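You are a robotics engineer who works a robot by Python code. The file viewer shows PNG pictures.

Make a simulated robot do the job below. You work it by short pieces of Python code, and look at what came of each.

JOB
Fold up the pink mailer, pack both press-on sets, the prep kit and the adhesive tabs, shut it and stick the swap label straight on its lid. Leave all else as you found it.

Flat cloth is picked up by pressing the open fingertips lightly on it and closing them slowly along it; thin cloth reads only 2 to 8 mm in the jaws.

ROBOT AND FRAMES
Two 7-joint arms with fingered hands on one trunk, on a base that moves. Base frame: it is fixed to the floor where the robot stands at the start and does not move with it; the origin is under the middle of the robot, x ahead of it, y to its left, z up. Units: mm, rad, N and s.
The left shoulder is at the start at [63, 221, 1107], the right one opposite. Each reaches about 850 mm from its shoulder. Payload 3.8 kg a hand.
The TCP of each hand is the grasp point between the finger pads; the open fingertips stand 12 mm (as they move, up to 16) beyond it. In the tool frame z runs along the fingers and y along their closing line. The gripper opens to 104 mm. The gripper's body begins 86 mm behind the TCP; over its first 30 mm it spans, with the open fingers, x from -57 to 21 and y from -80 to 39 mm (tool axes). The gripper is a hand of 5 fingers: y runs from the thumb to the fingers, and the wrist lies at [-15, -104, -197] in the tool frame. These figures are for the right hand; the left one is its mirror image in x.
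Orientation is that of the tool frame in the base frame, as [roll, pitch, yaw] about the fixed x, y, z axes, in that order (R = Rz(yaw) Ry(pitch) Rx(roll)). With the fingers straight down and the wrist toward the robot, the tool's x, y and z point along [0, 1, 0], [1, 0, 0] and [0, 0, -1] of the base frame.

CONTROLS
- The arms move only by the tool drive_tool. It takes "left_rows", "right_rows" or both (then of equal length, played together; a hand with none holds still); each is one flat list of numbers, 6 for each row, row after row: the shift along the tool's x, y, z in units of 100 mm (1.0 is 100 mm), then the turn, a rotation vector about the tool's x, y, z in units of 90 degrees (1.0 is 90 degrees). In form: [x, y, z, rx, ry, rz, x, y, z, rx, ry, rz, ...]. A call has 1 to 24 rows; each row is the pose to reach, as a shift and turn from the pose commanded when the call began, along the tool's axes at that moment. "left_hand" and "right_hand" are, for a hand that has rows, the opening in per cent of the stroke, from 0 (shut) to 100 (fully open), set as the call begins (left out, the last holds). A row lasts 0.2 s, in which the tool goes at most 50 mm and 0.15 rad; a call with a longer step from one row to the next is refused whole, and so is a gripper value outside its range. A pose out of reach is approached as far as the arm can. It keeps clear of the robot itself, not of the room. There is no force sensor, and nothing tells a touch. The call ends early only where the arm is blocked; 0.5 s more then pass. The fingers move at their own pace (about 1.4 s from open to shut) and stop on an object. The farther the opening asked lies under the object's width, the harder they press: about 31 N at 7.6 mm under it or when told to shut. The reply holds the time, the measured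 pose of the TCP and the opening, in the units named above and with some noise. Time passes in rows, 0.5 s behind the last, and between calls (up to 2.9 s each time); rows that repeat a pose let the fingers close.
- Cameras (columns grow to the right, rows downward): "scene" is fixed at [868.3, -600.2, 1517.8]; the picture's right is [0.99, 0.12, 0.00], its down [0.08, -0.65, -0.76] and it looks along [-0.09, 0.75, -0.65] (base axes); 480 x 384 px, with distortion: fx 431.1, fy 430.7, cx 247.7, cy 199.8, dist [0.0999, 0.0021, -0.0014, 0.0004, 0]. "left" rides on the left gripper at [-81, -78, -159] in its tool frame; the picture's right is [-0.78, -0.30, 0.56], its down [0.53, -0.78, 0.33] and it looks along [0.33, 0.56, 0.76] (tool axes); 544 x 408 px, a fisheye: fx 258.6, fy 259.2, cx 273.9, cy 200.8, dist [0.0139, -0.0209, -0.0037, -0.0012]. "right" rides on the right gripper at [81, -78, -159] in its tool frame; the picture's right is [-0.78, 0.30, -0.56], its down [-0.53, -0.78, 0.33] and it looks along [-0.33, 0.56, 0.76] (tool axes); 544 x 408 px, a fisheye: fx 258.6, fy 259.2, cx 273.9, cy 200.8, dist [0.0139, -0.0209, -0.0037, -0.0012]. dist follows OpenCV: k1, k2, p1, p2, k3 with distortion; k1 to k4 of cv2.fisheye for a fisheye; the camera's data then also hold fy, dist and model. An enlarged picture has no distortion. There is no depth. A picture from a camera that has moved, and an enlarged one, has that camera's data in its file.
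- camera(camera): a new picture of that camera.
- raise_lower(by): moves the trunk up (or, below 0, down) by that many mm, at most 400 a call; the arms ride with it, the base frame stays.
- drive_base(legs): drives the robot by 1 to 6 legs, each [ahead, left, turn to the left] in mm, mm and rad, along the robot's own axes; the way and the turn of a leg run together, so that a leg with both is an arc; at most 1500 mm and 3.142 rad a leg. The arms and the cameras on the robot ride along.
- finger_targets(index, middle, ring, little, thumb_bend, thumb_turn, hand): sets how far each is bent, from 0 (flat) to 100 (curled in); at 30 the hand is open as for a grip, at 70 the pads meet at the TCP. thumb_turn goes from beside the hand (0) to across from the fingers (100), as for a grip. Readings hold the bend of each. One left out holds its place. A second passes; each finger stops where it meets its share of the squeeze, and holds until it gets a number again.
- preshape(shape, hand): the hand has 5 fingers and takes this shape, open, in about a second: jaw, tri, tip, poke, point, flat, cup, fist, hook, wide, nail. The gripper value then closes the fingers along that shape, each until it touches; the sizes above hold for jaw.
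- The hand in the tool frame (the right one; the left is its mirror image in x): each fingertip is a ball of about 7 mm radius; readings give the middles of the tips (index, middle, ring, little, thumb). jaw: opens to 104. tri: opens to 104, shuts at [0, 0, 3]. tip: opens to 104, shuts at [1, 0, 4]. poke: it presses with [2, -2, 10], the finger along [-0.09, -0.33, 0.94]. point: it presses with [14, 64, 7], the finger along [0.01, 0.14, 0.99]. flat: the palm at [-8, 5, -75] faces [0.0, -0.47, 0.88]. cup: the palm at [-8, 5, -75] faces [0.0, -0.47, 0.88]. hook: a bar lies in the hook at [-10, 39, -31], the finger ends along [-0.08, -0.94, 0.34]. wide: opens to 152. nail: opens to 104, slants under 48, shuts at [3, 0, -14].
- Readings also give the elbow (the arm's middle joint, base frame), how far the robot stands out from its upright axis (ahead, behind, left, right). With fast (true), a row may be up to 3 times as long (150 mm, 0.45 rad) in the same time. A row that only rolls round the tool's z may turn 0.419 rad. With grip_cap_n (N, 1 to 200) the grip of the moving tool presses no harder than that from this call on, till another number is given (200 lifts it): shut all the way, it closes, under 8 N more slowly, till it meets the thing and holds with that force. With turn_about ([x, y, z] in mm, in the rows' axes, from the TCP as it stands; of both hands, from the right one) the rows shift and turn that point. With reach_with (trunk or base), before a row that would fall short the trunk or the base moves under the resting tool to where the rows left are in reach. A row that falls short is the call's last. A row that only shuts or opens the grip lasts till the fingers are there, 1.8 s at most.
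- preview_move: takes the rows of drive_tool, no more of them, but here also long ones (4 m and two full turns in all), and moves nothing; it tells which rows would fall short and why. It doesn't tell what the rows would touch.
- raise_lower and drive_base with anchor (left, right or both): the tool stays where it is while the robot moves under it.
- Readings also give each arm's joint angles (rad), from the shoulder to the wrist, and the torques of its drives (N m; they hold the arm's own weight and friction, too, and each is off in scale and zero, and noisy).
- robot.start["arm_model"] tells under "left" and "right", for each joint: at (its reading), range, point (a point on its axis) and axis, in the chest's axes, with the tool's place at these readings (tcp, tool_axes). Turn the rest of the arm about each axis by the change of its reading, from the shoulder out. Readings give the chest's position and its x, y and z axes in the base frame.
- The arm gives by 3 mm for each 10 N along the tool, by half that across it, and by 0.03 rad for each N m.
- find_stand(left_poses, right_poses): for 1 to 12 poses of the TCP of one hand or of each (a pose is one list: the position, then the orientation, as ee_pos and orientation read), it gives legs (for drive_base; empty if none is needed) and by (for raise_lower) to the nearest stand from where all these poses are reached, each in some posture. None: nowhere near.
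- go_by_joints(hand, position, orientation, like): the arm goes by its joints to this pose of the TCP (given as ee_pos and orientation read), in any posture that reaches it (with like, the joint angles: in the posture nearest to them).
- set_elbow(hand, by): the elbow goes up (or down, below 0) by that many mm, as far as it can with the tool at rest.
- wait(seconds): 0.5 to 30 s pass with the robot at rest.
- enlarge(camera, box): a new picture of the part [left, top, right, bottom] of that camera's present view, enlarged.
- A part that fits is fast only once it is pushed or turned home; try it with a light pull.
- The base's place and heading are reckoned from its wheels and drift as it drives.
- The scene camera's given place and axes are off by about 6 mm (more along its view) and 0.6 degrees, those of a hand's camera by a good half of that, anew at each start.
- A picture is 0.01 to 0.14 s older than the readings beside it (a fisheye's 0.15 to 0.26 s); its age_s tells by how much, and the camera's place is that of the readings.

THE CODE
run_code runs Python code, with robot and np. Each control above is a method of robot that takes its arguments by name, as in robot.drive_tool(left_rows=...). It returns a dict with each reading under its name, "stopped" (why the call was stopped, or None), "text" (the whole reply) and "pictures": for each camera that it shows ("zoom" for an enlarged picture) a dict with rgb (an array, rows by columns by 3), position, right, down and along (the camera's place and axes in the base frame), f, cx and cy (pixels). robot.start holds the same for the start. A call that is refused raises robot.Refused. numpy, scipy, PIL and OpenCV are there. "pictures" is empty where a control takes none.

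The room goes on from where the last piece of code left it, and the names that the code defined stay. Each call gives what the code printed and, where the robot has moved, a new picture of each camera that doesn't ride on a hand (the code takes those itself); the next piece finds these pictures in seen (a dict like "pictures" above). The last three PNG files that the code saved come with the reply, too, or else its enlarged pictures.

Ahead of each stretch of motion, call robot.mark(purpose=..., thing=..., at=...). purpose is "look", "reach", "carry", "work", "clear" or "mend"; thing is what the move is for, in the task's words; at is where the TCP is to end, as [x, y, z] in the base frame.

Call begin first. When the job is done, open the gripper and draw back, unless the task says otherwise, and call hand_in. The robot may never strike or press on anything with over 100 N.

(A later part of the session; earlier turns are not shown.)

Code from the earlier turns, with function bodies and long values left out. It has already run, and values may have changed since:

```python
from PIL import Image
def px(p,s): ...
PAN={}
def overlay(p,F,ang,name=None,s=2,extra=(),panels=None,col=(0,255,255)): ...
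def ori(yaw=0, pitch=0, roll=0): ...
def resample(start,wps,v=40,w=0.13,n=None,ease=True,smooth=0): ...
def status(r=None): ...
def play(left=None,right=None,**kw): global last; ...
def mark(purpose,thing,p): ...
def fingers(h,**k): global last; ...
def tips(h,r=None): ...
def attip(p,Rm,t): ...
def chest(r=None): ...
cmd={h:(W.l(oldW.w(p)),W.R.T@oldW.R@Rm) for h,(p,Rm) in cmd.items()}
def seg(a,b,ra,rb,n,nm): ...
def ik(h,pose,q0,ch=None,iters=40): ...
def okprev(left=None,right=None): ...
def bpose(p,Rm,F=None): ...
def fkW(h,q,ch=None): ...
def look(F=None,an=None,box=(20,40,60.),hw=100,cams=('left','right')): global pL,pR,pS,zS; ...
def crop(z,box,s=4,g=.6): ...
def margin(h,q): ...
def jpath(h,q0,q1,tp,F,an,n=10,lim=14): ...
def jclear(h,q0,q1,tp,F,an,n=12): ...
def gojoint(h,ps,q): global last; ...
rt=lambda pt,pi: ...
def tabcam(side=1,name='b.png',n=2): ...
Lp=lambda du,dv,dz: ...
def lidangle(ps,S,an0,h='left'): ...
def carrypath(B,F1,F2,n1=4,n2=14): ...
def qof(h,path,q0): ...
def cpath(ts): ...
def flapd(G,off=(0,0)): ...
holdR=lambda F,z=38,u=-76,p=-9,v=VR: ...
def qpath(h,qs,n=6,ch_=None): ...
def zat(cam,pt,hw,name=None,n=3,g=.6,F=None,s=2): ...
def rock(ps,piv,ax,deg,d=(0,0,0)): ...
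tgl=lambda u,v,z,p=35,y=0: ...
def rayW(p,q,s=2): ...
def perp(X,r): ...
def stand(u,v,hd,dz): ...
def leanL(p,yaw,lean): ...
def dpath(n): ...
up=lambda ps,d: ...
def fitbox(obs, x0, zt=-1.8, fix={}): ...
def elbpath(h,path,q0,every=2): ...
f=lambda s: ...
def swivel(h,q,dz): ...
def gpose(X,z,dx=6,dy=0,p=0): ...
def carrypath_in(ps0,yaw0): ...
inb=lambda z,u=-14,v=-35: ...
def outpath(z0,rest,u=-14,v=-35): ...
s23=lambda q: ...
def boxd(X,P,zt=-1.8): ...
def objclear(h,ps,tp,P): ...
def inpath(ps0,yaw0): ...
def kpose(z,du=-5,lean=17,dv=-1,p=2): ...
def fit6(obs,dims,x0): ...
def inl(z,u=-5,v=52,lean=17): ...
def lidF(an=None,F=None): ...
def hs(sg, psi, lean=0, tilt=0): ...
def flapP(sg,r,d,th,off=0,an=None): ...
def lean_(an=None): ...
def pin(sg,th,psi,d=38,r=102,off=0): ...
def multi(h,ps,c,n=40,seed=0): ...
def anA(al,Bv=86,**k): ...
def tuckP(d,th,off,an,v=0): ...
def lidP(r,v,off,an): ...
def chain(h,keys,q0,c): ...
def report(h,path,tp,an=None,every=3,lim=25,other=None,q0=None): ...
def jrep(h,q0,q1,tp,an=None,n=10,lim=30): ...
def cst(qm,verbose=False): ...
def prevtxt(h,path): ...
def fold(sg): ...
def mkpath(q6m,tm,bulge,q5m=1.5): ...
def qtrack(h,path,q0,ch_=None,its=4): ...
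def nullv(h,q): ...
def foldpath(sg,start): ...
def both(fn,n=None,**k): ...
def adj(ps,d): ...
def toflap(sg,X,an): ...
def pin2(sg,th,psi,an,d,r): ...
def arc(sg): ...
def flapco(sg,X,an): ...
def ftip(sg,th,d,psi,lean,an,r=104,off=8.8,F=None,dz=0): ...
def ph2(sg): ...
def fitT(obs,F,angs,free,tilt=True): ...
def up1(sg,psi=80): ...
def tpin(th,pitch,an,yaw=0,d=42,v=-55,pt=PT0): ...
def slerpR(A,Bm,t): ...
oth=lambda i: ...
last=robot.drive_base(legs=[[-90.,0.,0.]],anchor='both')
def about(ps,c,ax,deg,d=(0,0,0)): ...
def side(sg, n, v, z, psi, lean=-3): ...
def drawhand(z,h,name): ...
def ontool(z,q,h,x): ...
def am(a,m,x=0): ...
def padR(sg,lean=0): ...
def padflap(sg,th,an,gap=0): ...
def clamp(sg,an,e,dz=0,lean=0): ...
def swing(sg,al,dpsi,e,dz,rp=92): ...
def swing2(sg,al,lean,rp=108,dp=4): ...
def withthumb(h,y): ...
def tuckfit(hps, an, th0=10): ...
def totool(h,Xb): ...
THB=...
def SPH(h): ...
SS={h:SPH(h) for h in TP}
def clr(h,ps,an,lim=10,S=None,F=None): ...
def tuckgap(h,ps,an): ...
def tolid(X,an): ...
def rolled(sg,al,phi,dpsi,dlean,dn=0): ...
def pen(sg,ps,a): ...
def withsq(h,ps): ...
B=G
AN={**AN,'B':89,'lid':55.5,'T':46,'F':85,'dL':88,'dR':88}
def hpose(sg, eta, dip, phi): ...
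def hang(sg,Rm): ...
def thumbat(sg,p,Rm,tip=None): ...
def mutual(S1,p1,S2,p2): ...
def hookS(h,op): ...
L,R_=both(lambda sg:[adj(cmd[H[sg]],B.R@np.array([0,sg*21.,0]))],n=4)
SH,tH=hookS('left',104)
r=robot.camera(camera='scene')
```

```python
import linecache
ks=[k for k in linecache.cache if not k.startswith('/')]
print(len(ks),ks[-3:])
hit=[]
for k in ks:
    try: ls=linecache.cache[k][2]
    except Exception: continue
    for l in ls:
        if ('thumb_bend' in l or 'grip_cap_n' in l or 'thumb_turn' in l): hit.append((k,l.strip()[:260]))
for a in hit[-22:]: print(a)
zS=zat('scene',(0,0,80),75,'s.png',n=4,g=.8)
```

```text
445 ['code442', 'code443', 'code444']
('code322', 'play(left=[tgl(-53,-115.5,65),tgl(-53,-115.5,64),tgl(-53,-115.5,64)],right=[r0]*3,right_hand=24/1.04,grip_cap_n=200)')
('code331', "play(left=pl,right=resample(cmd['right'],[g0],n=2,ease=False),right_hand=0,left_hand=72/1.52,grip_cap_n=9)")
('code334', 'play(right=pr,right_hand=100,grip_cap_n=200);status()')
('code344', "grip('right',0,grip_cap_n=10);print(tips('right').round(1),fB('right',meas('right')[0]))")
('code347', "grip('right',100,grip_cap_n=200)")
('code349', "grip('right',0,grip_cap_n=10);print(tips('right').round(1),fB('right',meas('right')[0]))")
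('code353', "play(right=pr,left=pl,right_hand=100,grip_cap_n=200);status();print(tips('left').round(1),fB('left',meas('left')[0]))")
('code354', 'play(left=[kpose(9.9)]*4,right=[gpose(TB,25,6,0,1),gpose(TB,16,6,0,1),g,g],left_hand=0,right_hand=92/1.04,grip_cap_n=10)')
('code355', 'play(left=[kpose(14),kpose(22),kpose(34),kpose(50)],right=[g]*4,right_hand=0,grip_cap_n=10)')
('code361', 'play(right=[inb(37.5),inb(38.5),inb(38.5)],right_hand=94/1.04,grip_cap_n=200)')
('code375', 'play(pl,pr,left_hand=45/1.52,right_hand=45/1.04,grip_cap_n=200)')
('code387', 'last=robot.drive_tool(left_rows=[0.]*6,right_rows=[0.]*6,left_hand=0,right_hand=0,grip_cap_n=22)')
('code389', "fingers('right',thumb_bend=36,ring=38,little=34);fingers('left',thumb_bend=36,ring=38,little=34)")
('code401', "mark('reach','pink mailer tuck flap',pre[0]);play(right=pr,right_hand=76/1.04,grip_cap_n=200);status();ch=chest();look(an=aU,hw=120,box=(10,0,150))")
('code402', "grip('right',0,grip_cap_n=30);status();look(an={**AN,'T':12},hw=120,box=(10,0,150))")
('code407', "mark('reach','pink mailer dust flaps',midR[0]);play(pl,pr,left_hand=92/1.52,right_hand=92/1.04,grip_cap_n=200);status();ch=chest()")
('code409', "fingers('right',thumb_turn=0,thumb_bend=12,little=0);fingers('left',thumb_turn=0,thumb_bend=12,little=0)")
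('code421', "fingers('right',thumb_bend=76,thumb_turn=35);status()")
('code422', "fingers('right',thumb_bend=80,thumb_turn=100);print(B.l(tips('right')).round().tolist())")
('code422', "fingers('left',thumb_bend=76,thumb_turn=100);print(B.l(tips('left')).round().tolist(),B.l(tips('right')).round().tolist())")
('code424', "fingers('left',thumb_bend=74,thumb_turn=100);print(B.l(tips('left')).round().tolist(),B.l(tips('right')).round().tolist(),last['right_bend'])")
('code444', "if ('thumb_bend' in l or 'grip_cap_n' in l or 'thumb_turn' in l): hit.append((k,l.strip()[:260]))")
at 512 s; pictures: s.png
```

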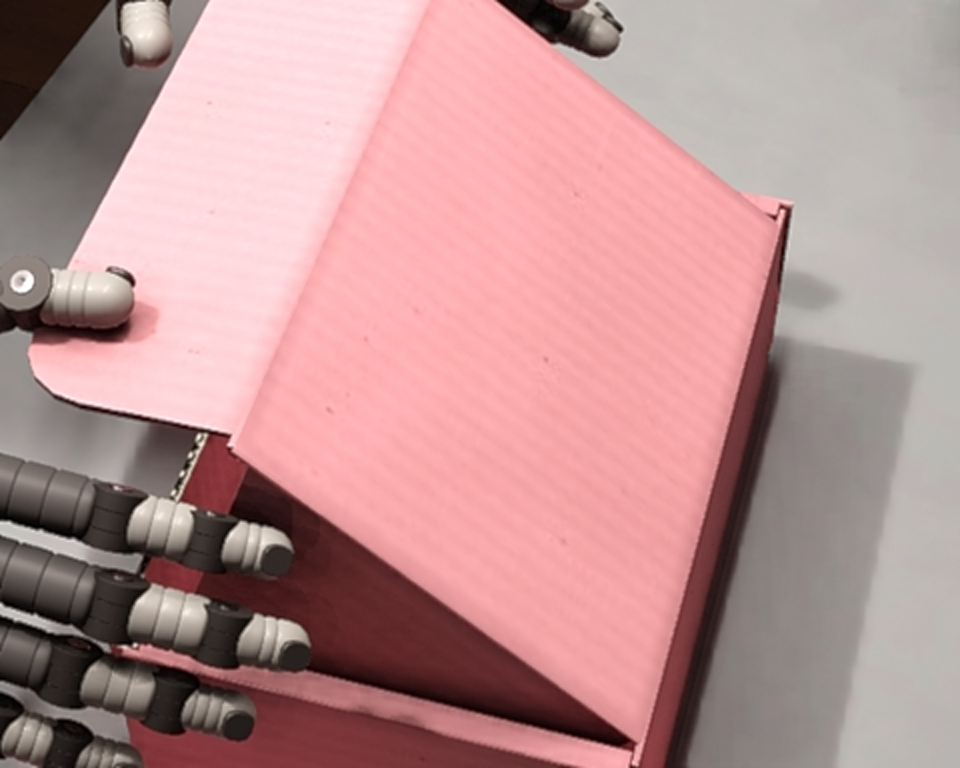

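```python
zS=zat('scene',(0,0,75),95,None,n=4)
Image.fromarray(crop(zS,[0,0,zS['rgb'].shape[1],zS['rgb'].shape[0]],3,.8)).save('s.png')
zL=zat('left',(-60,0,90),130,'l.png',n=3,g=.7,s=3)
zR=zat('right',(-60,0,90),135,'r.png',n=3,g=.7,s=3)
print(zS['rgb'].shape,zL['rgb'].shape, THB)
```

```text
(384, 480, 3) (544, 544, 3) {'right': array([[ 12. , -28. , -92. ],
       [ 46. , -18. , -69. ],
       [ 57. ,   2. , -41. ],
       [ 60.5,  14.5, -25. ]]), 'left': array([[-12., -32., -90.],
       [-43., -28., -64.],
       [-59., -10., -38.],
       [-67.,   3., -22.]])}
at 512 s; pictures: s.png, l.png, r.png
```

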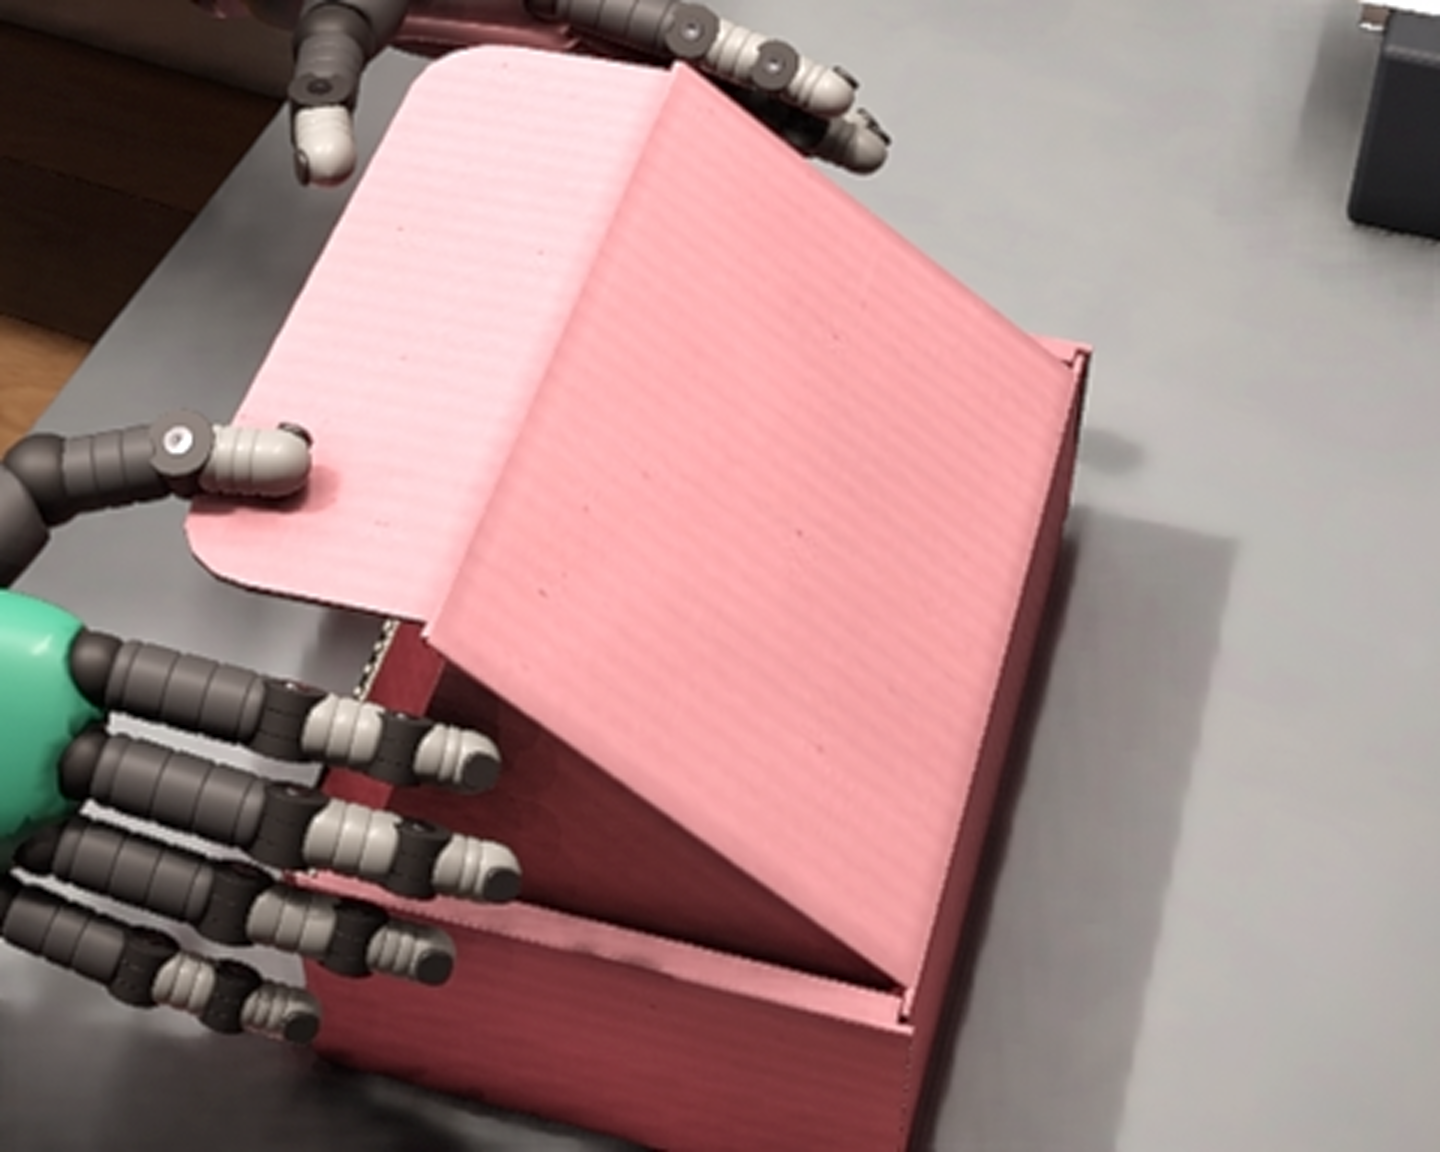

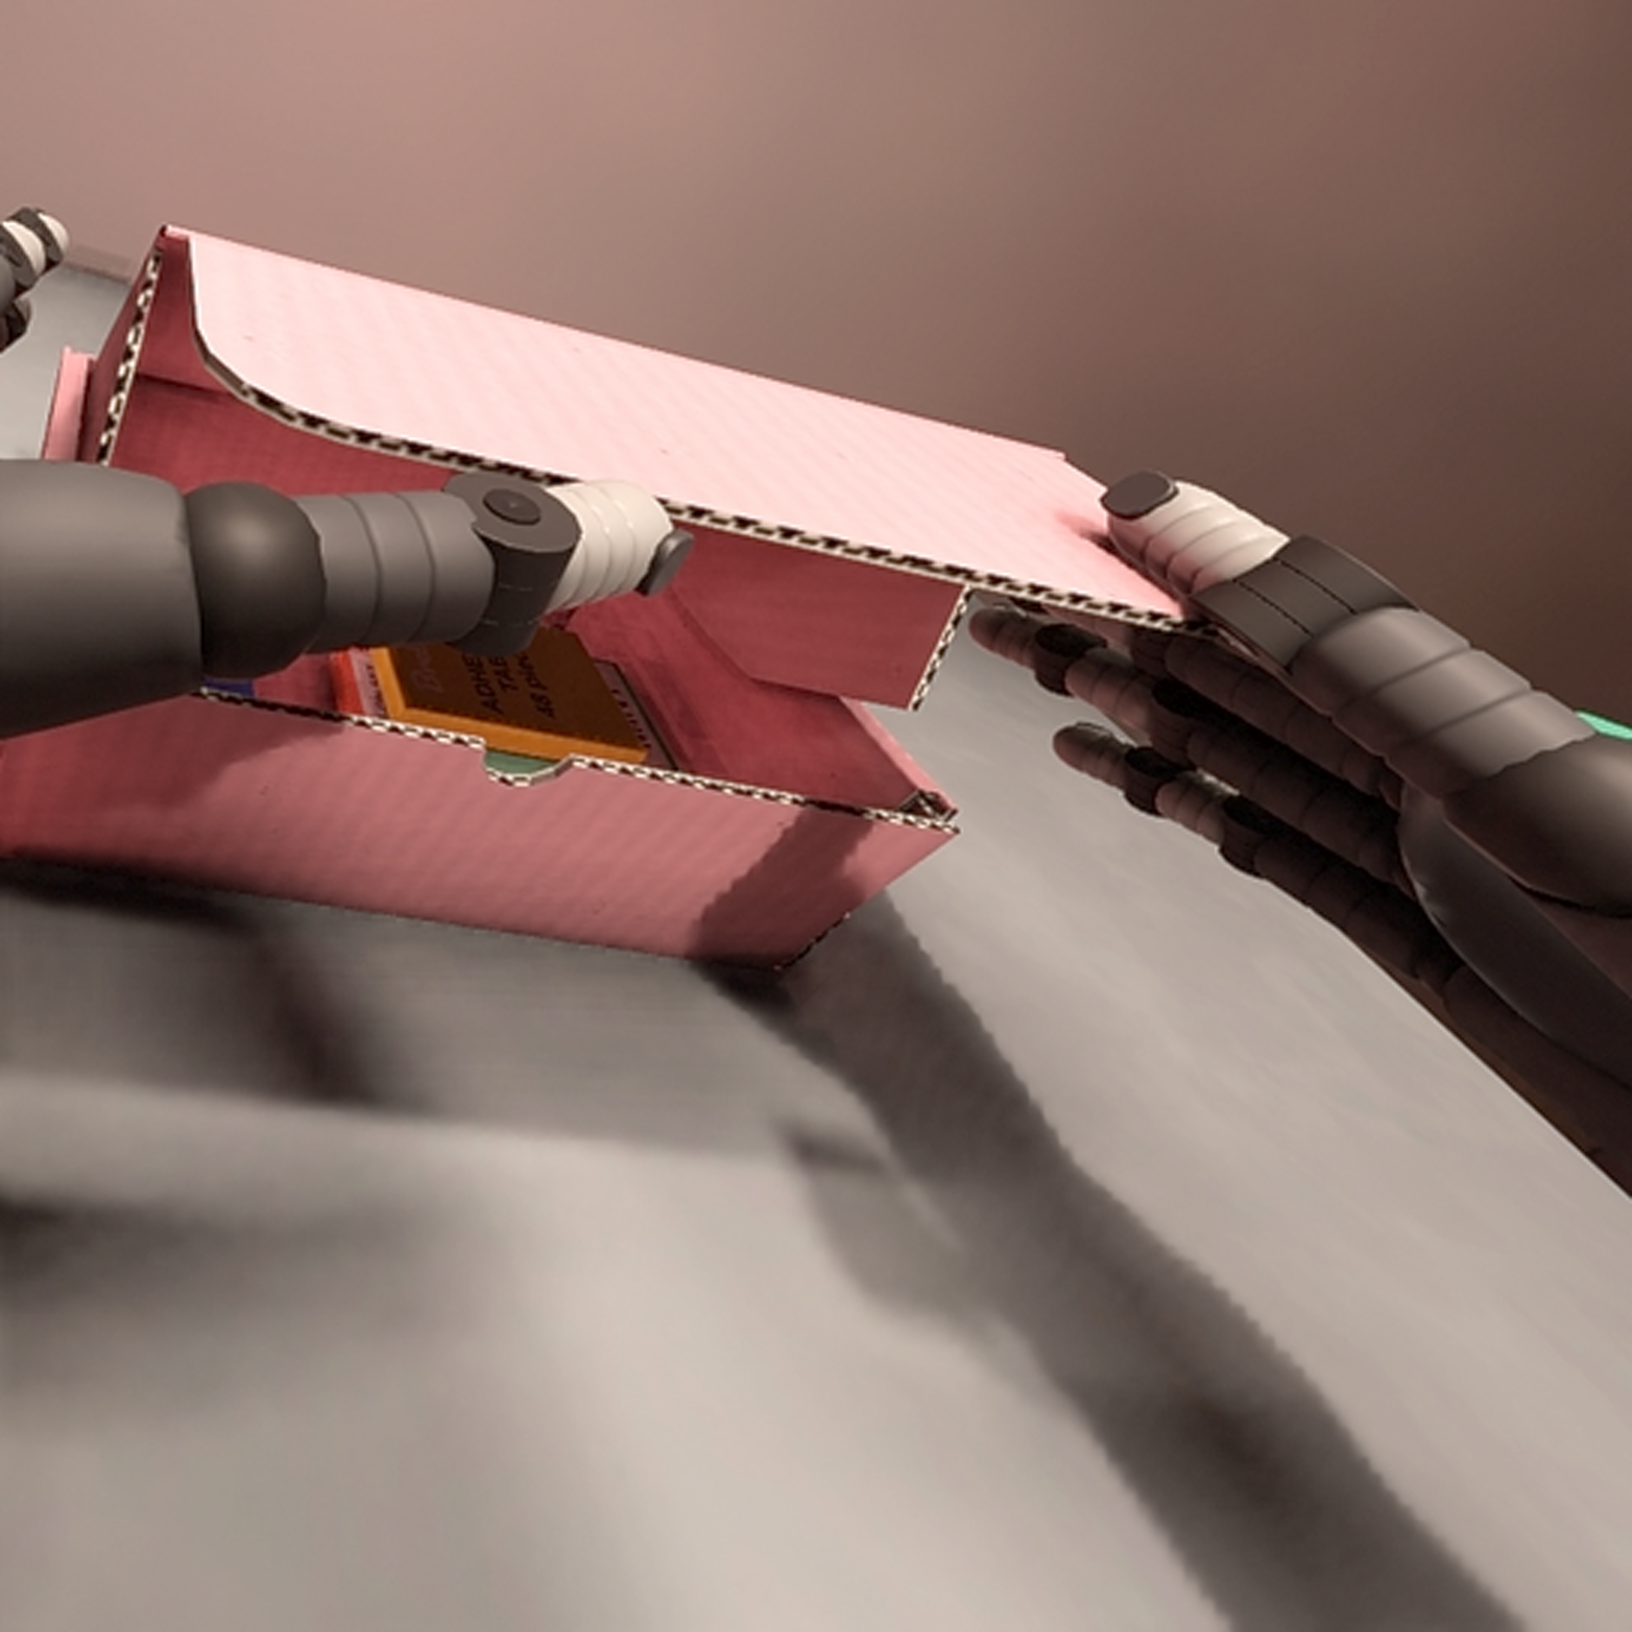

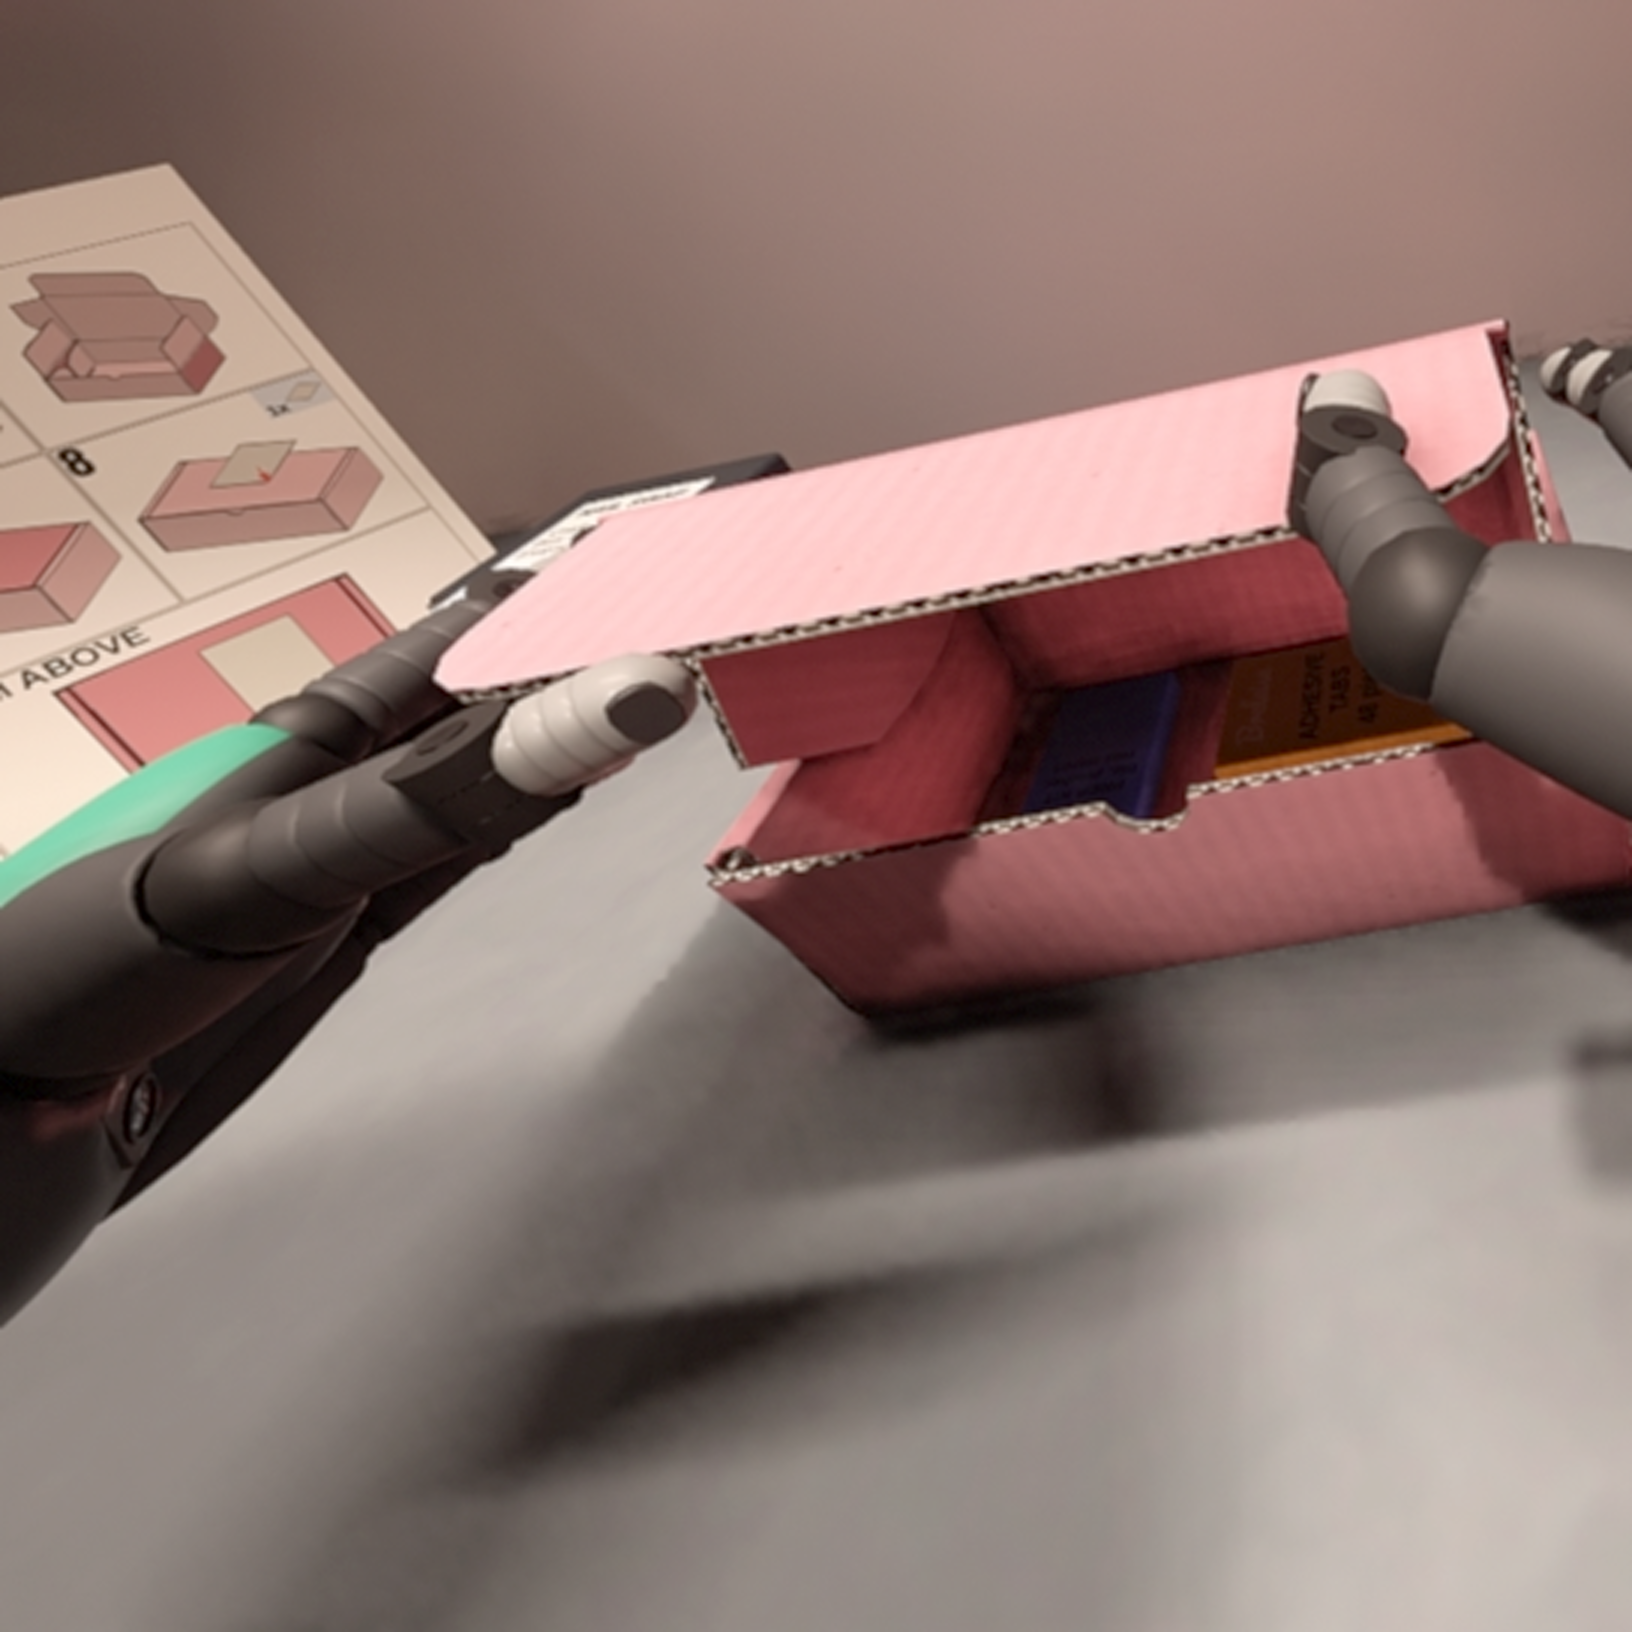

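```python
P3=lambda q:px(q,3)
obs=[(zS,'lid',(292.3,-108,-1.8),P3((428,638))),(zS,'lid',(292.3,108,-1.8),P3((680,62))),(zS,'lid',(148.3,-108,-1.8),P3((907,988))),(zS,'lid',(148.3,108,-1.8),P3((1075,370))),
(zS,'oR',(75.5,-192.4,-1.8),P3((912,1029))),(zS,'oL',(75.5,192.4,-1.8),P3((1091,348))),(zS,'T',(340,-102.7,-1.8),P3((235,582))),(zS,'T',(340,102.7,-1.8),P3((482,45))),
(zL,'lid',(292.3,108,-1.8),P3((165,227))),(zL,'lid',(292.3,-108,-1.8),P3((1063,453))),(zL,'F',(-147.5,-115.7,-1.8),P3((957,830))),(zL,'F',(-74.5,-115.7,-1.8),P3((780,968))),(zL,'dR',(262.9,-171.1,-.9),P3((917,708))),(zL,'F',(-147.5,0,-.9),P3((530,753))),
(zL,'T',(340,102.7,-1.8),P3((198,330))),
(zR,'lid',(292.3,-108,-1.8),P3((1507,321))),(zR,'lid',(292.3,108,-1.8),P3((600,520))),(zR,'F',(-147.5,115.7,-1.8),P3((708,884))),(zR,'F',(-74.5,115.7,-1.8),P3((870,1020))),(zR,'dL',(262.9,171.1,-.9),P3((745,767))),(zR,'F',(-147.5,0,-.9),P3((1147,800)))]
G,a=fitT(obs,B,AN,['B','lid','T','F','dL','dR'])
overlay(zR,G,a,'r.png',2);overlay(zL,G,a,'l.png',2)
print(G.l(tips('right')).round(0).tolist(), G.l(tips('left')).round(0).tolist())
```

```text
pose [98.5 18.2] 4.8 tilt -0.3 dS [ 1.2 -1.3 -1. ] {'B': 92.2, 'lid': 52.8, 'T': 36.5, 'F': 85.1, 'dL': 90.0, 'dR': 87.6} res [0.8 1.5 1.3 1.3 1.3 1.2 1.1 4.3 1.2 1.4 1.6 2.1 0.6 1.5 2.  0.8 2.  1.6
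 0.6 0.1 1. ]
[[-32.0, -119.0, 136.0], [-23.0, -135.0, 118.0], [-33.0, -148.0, 101.0], [-61.0, -163.0, 86.0], [-96.0, -71.0, 163.0]] [[-9.0, 133.0, 137.0], [-1.0, 139.0, 113.0], [-7.0, 160.0, 100.0], [-33.0, 173.0, 82.0], [-127.0, 46.0, 155.0]]
at 512 s; pictures: r.png, l.png
```

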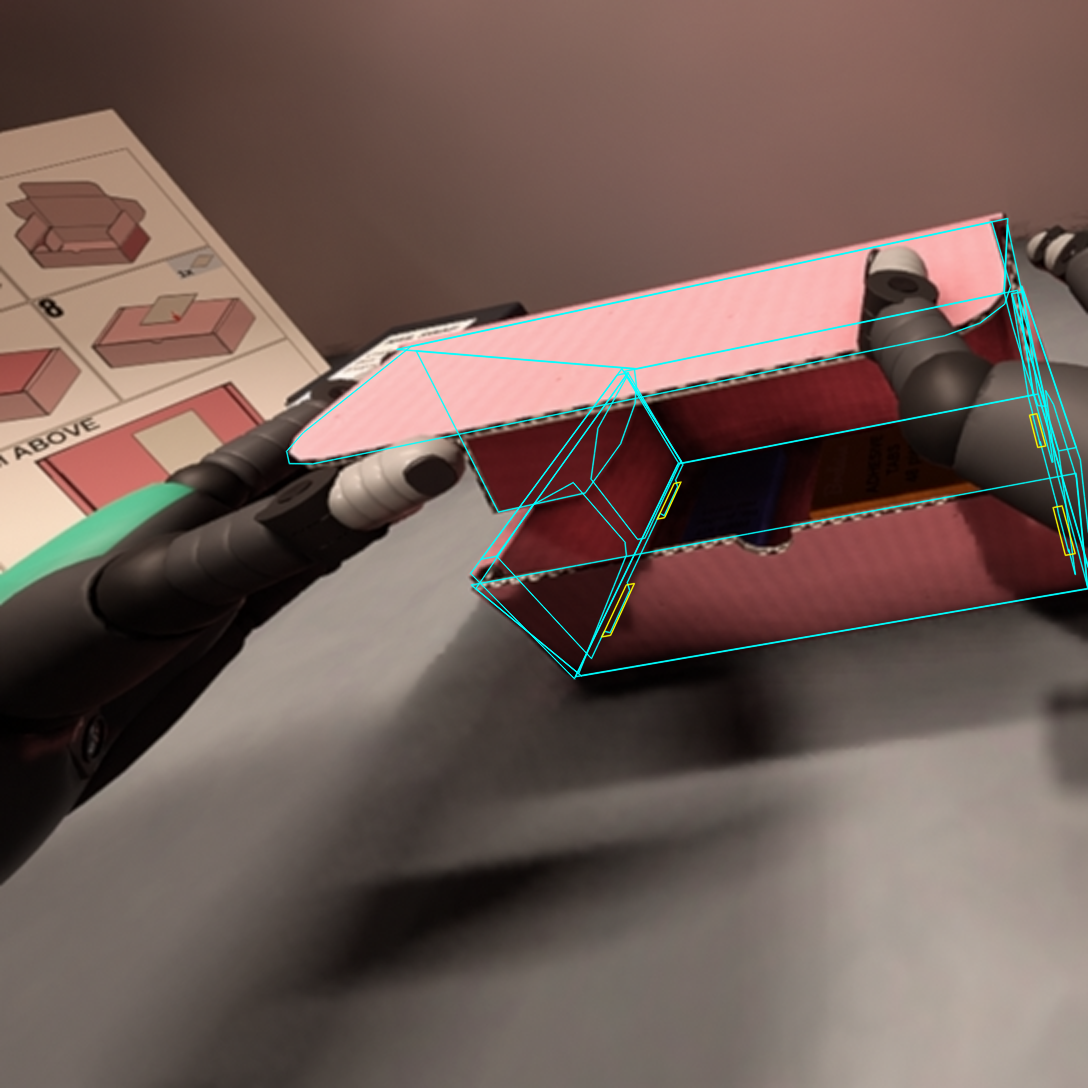

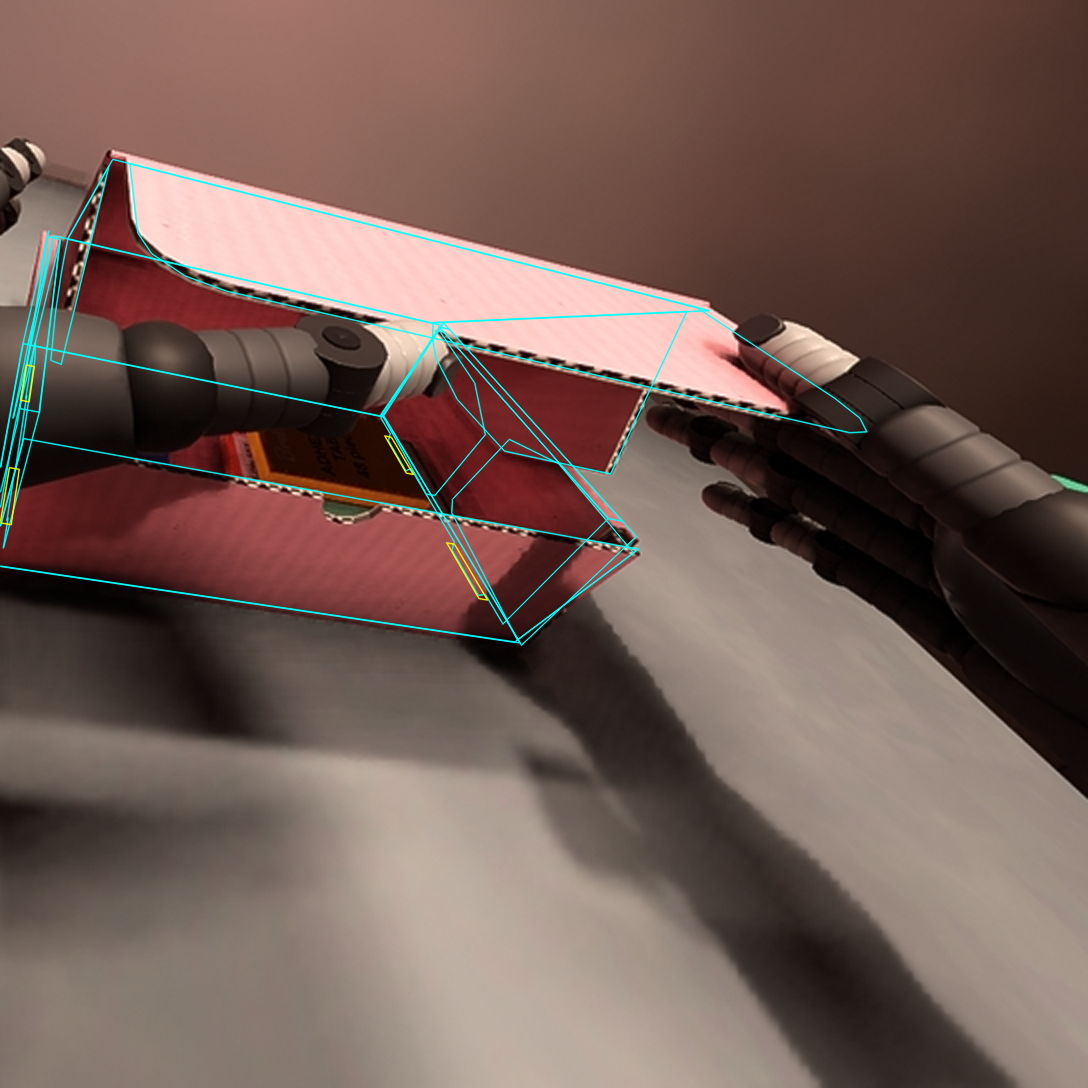

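```python
B=G;AN=a;AN['dL']=88
ch=chest()
qL=np.array(last['left_joint angles']);qR=np.array(last['right_joint angles'])
tgt=bpose(*attip([83.0,-62,66], ori(-30,0,-20), tH[0]))
print(clr('left',tgt,AN,15,SH))
qT,e,ea,_=ik('left',tgt,[1.0,.3,-1.3,1.05,1.3,-.7,.2],ch,iters=80);print(qT.round(2),e,ea)
# present left hand model with the straightened thumb
SL=SS['left'].copy();SL=SL[SL[:,4]!=4]
tb=np.array([-12.,-32,-90]);tt=np.array(last['left_fingertips'][4]);m1=tb+(tt-tb)*.45+[0,-8,0];m2=tb+(tt-tb)*.78+[0,-6,0]
SL=np.vstack([SL,np.array(seg(tb,m1,15,13,4,4)+seg(m1,m2,11.5,10,4,4)[1:]+seg(m2,tt,9.5,8,5,4)[1:])])
for s in np.linspace(0,1,11):
    ps,pts=fkW('left',qL+(qT-qL)*s,ch);print(round(s,1),B.l(ps[0][None])[0].round(),pts[3].round(),clr('left',ps,AN,5,SL))
```

```text
B/ind:0 lid/ind:1 B/mid:9 lid/mid:14
[ 1.1   0.23 -1.3   1.02  1.2  -0.71  0.35] 1.530555893832145e-13 6.539644756911637e-14
0.0 [-84.  89.  85.] [-403.  435.  207.] 
0.1 [-68.  56.  98.] [-379.  424.  203.] dL/ind:-9 lid/ind:-8 dL/mid:-2 T/ind:-2 lid/mid:-1 dL/rin:2 lid/rin:3 T/thu:4
0.2 [-59.  23. 108.] [-354.  412.  203.] T/pal:-14 dL/lit:-10 T/ind:-9 lid/mid:-9 lid/rin:-9 lid/ind:-8 dL/rin:-6 dL/pal:-3 T/thu:-1 lid/lit:1 T/mid:1 dL/mid:2
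0.3 [-54.  -8. 112.] [-329.  400.  206.] T/pal:-15 lid/rin:-10 lid/mid:-10 T/thu:-10 lid/lit:-8 T/ind:-5 lid/ind:-4 lid/pal:-2 T/mid:-1
0.4 [-50. -35. 110.] [-305.  388.  212.] T/wri:-15 T/pal:-14 T/thu:-13 lid/pal:-11 lid/lit:-10 lid/rin:-10 lid/mid:-5 lid/ind:-0 T/ind:-0
0.5 [-47. -55. 104.] [-280.  376.  221.] T/wri:-28 T/pal:-15 lid/pal:-15 lid/rin:-11 T/thu:-11 lid/lit:-11 lid/mid:0 lid/ind:4
0.6 [-41. -68.  94.] [-257.  363.  233.] T/wri:-36 lid/pal:-15 lid/lit:-10 T/pal:-10 lid/rin:-9 T/thu:-8 lid/wri:-3 lid/mid:3
0.7 [-30. -72.  82.] [-234.  350.  248.] T/wri:-37 lid/wri:-25 lid/pal:-15 lid/lit:-11 T/pal:-11 lid/rin:-4 T/thu:-2 dL/wri:-2 lid/thu:-1
0.8 [-15. -67.  71.] [-214.  337.  266.] lid/wri:-26 T/wri:-25 lid/pal:-16 lid/thu:-12 T/pal:-2 dL/wri:-2 lid/lit:-2 T/thu:2 lid/rin:3
0.9 [  8. -51.  65.] [-196.  324.  286.] lid/thu:-11 lid/wri:-2 T/wri:1
1.0 [ 36. -27.  67.] [-180.  310.  308.] lid/thu:-11
at 512 s; pictures: none, as the robot has not moved
```

```python
SR=SS['right'].copy();SR=SR[SR[:,4]!=4]
tb=np.array([12.,-28,-92]);tt=np.array(last['right_fingertips'][4]);m1=np.array([46.,-15,-70]);m2=np.array([57.,7,-46])
SR=np.vstack([SR,np.array(seg(tb,m1,15,13,4,4)+seg(m1,m2,11.5,10,4,4)[1:]+seg(m2,tt,9.5,8,5,4)[1:])])
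pre=adj(tgt,B.R@np.array([8,10,80.]))
qP,e,ea,_=ik('left',pre,qT,ch,iters=60);print(qP.round(2))
c0=cmd['left']
def arc(ts):
    o=[]
    for s in ts:
        Rm=fkW('left',qL+(qP-qL)*np.clip((s-.12)/.88,0,1),ch)[0][1] if s>.12 else c0[1]
        P0,P1,P2_,P3_=c0[0],c0[0]+B.R@np.array([-15,40,150.]),pre[0]+B.R@np.array([-40,60,90.]),pre[0]
        o.append(((1-s)**3*P0+3*s*(1-s)**2*P1+3*s*s*(1-s)*P2_+s**3*P3_,Rm))
    o[-1]=pre;return o
wp=arc(np.linspace(0,1,21)[1:])
pl=resample(c0,wp,v=42,w=.135)
Q=qtrack('left',pl,qL)
for p,q in zip(pl,Q): print(B.l(p[0][None])[0].round(),q.round(2),fkW('left',q,ch)[1][3].round(),round(mutual(SL,p,SR,cmd['right'])),clr('left',p,AN,15,SL),'|',clr('left',p,AN,15,SH) if p is pl[-1] else '')
print(okprev(pl))
```

```text
[ 1.21  0.31 -1.25  1.16  1.22 -0.86  0.42]
[-84.  93. 104.] [ 0.13  0.73 -0.85  2.01  2.39  0.62 -0.79] [-400.  445.  214.] 104 T/thu:14 | 
[-82.  98. 141.] [ 0.16  0.81 -0.82  2.1   2.47  0.6  -0.81] [-395.  463.  230.] 121  | 
[-78.  98. 160.] [ 0.16  0.84 -0.77  2.08  2.42  0.44 -0.73] [-394.  471.  238.] 135  | 
[-71.  95. 177.] [ 0.19  0.85 -0.72  2.04  2.38  0.26 -0.68] [-389.  474.  242.] 146  | 
[-63.  90. 190.] [ 0.25  0.85 -0.71  1.98  2.38  0.1  -0.66] [-375.  475.  246.] 153  | 
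[-52.  82. 199.] [ 0.4   0.86 -0.78  1.9   2.41 -0.04 -0.66] [-350.  477.  258.] 156  | 
[-40.  73. 205.] [ 0.59  0.87 -0.91  1.8   2.43 -0.16 -0.62] [-318.  477.  277.] 155  | 
[-27.  61. 207.] [ 0.81  0.86 -1.09  1.7   2.41 -0.25 -0.55] [-284.  473.  301.] 150  | 
[-13.  49. 205.] [ 1.01  0.81 -1.25  1.6   2.35 -0.32 -0.44] [-253.  463.  325.] 141  | 
[ -0.  36. 199.] [ 1.18  0.75 -1.41  1.51  2.27 -0.38 -0.32] [-224.  447.  350.] 127  | 
[ 12.  23. 191.] [ 1.33  0.66 -1.56  1.42  2.19 -0.41 -0.18] [-200.  427.  374.] 113  | 
[ 22.  11. 180.] [ 1.45  0.56 -1.7   1.34  2.1  -0.44 -0.04] [-180.  403.  397.] 98  | 
[ 32.  -1. 168.] [ 1.55  0.46 -1.84  1.27  2.02 -0.44  0.14] [-164.  375.  419.] 84  | 
[ 40. -11. 155.] [ 1.64  0.34 -1.97  1.2   1.93 -0.45  0.32] [-153.  344.  438.] 74  | 
[ 44. -17. 147.] [ 1.67  0.27 -2.04  1.16  1.89 -0.46  0.43] [-148.  325.  446.] 71  | 
True
at 512 s; pictures: scene
```

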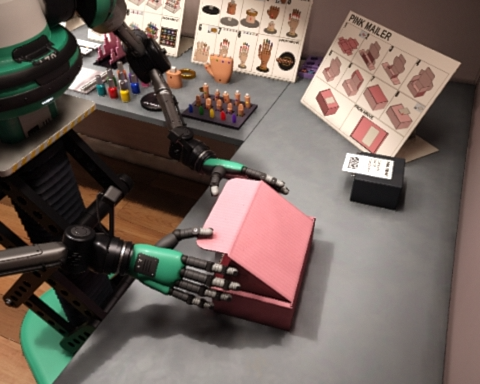

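```python
mark('reach','pink mailer back wall',tgt[0])
if okprev(pl):
    ok=play(pl);status()
    if ok: fingers('left',index=30,middle=30,ring=30,little=30,thumb_bend=12,thumb_turn=0)
print(last['right_bend'],last['right_fingertips'])
look(box=(10,0,100.),hw=100)
```

```text
left pos [143.4   4.4 147. ] err [-0.  -0.6  0.2] roterr [-0.1  0.1  0. ] open 131.4 q [ 1.57  0.31 -1.87  1.17  1.7  -0.55  0.48]
right pos [ -0.9 -63.2  86.9] err [0.4 0.3 0.9] roterr [ 0.  -0.1  0.2] open 100.7 q [ 0.63  1.11 -1.4   2.04  2.38  0.65 -0.36]
t 516.1 stopped None
[22.0, 19.0, 30.0, 28.0, 11.0, 1.0] [[-6.7, 69.2, -2.0], [10.8, 78.2, 3.5], [28.0, 59.7, 0.3], [46.7, 58.6, -20.6], [-108.0, -41.6, -88.3]] None
[0.0, 0.0, 0.0, 0.0, 38.0, 28.0] [[12.1, 95.8, -24.9], [-10.1, 106.0, -20.2], [-33.1, 97.6, -23.6], [-55.4, 75.8, -37.5], [75.9, 0.0, -30.6]]
at 517 s; pictures: scene, s.png, l.png, r.png
```

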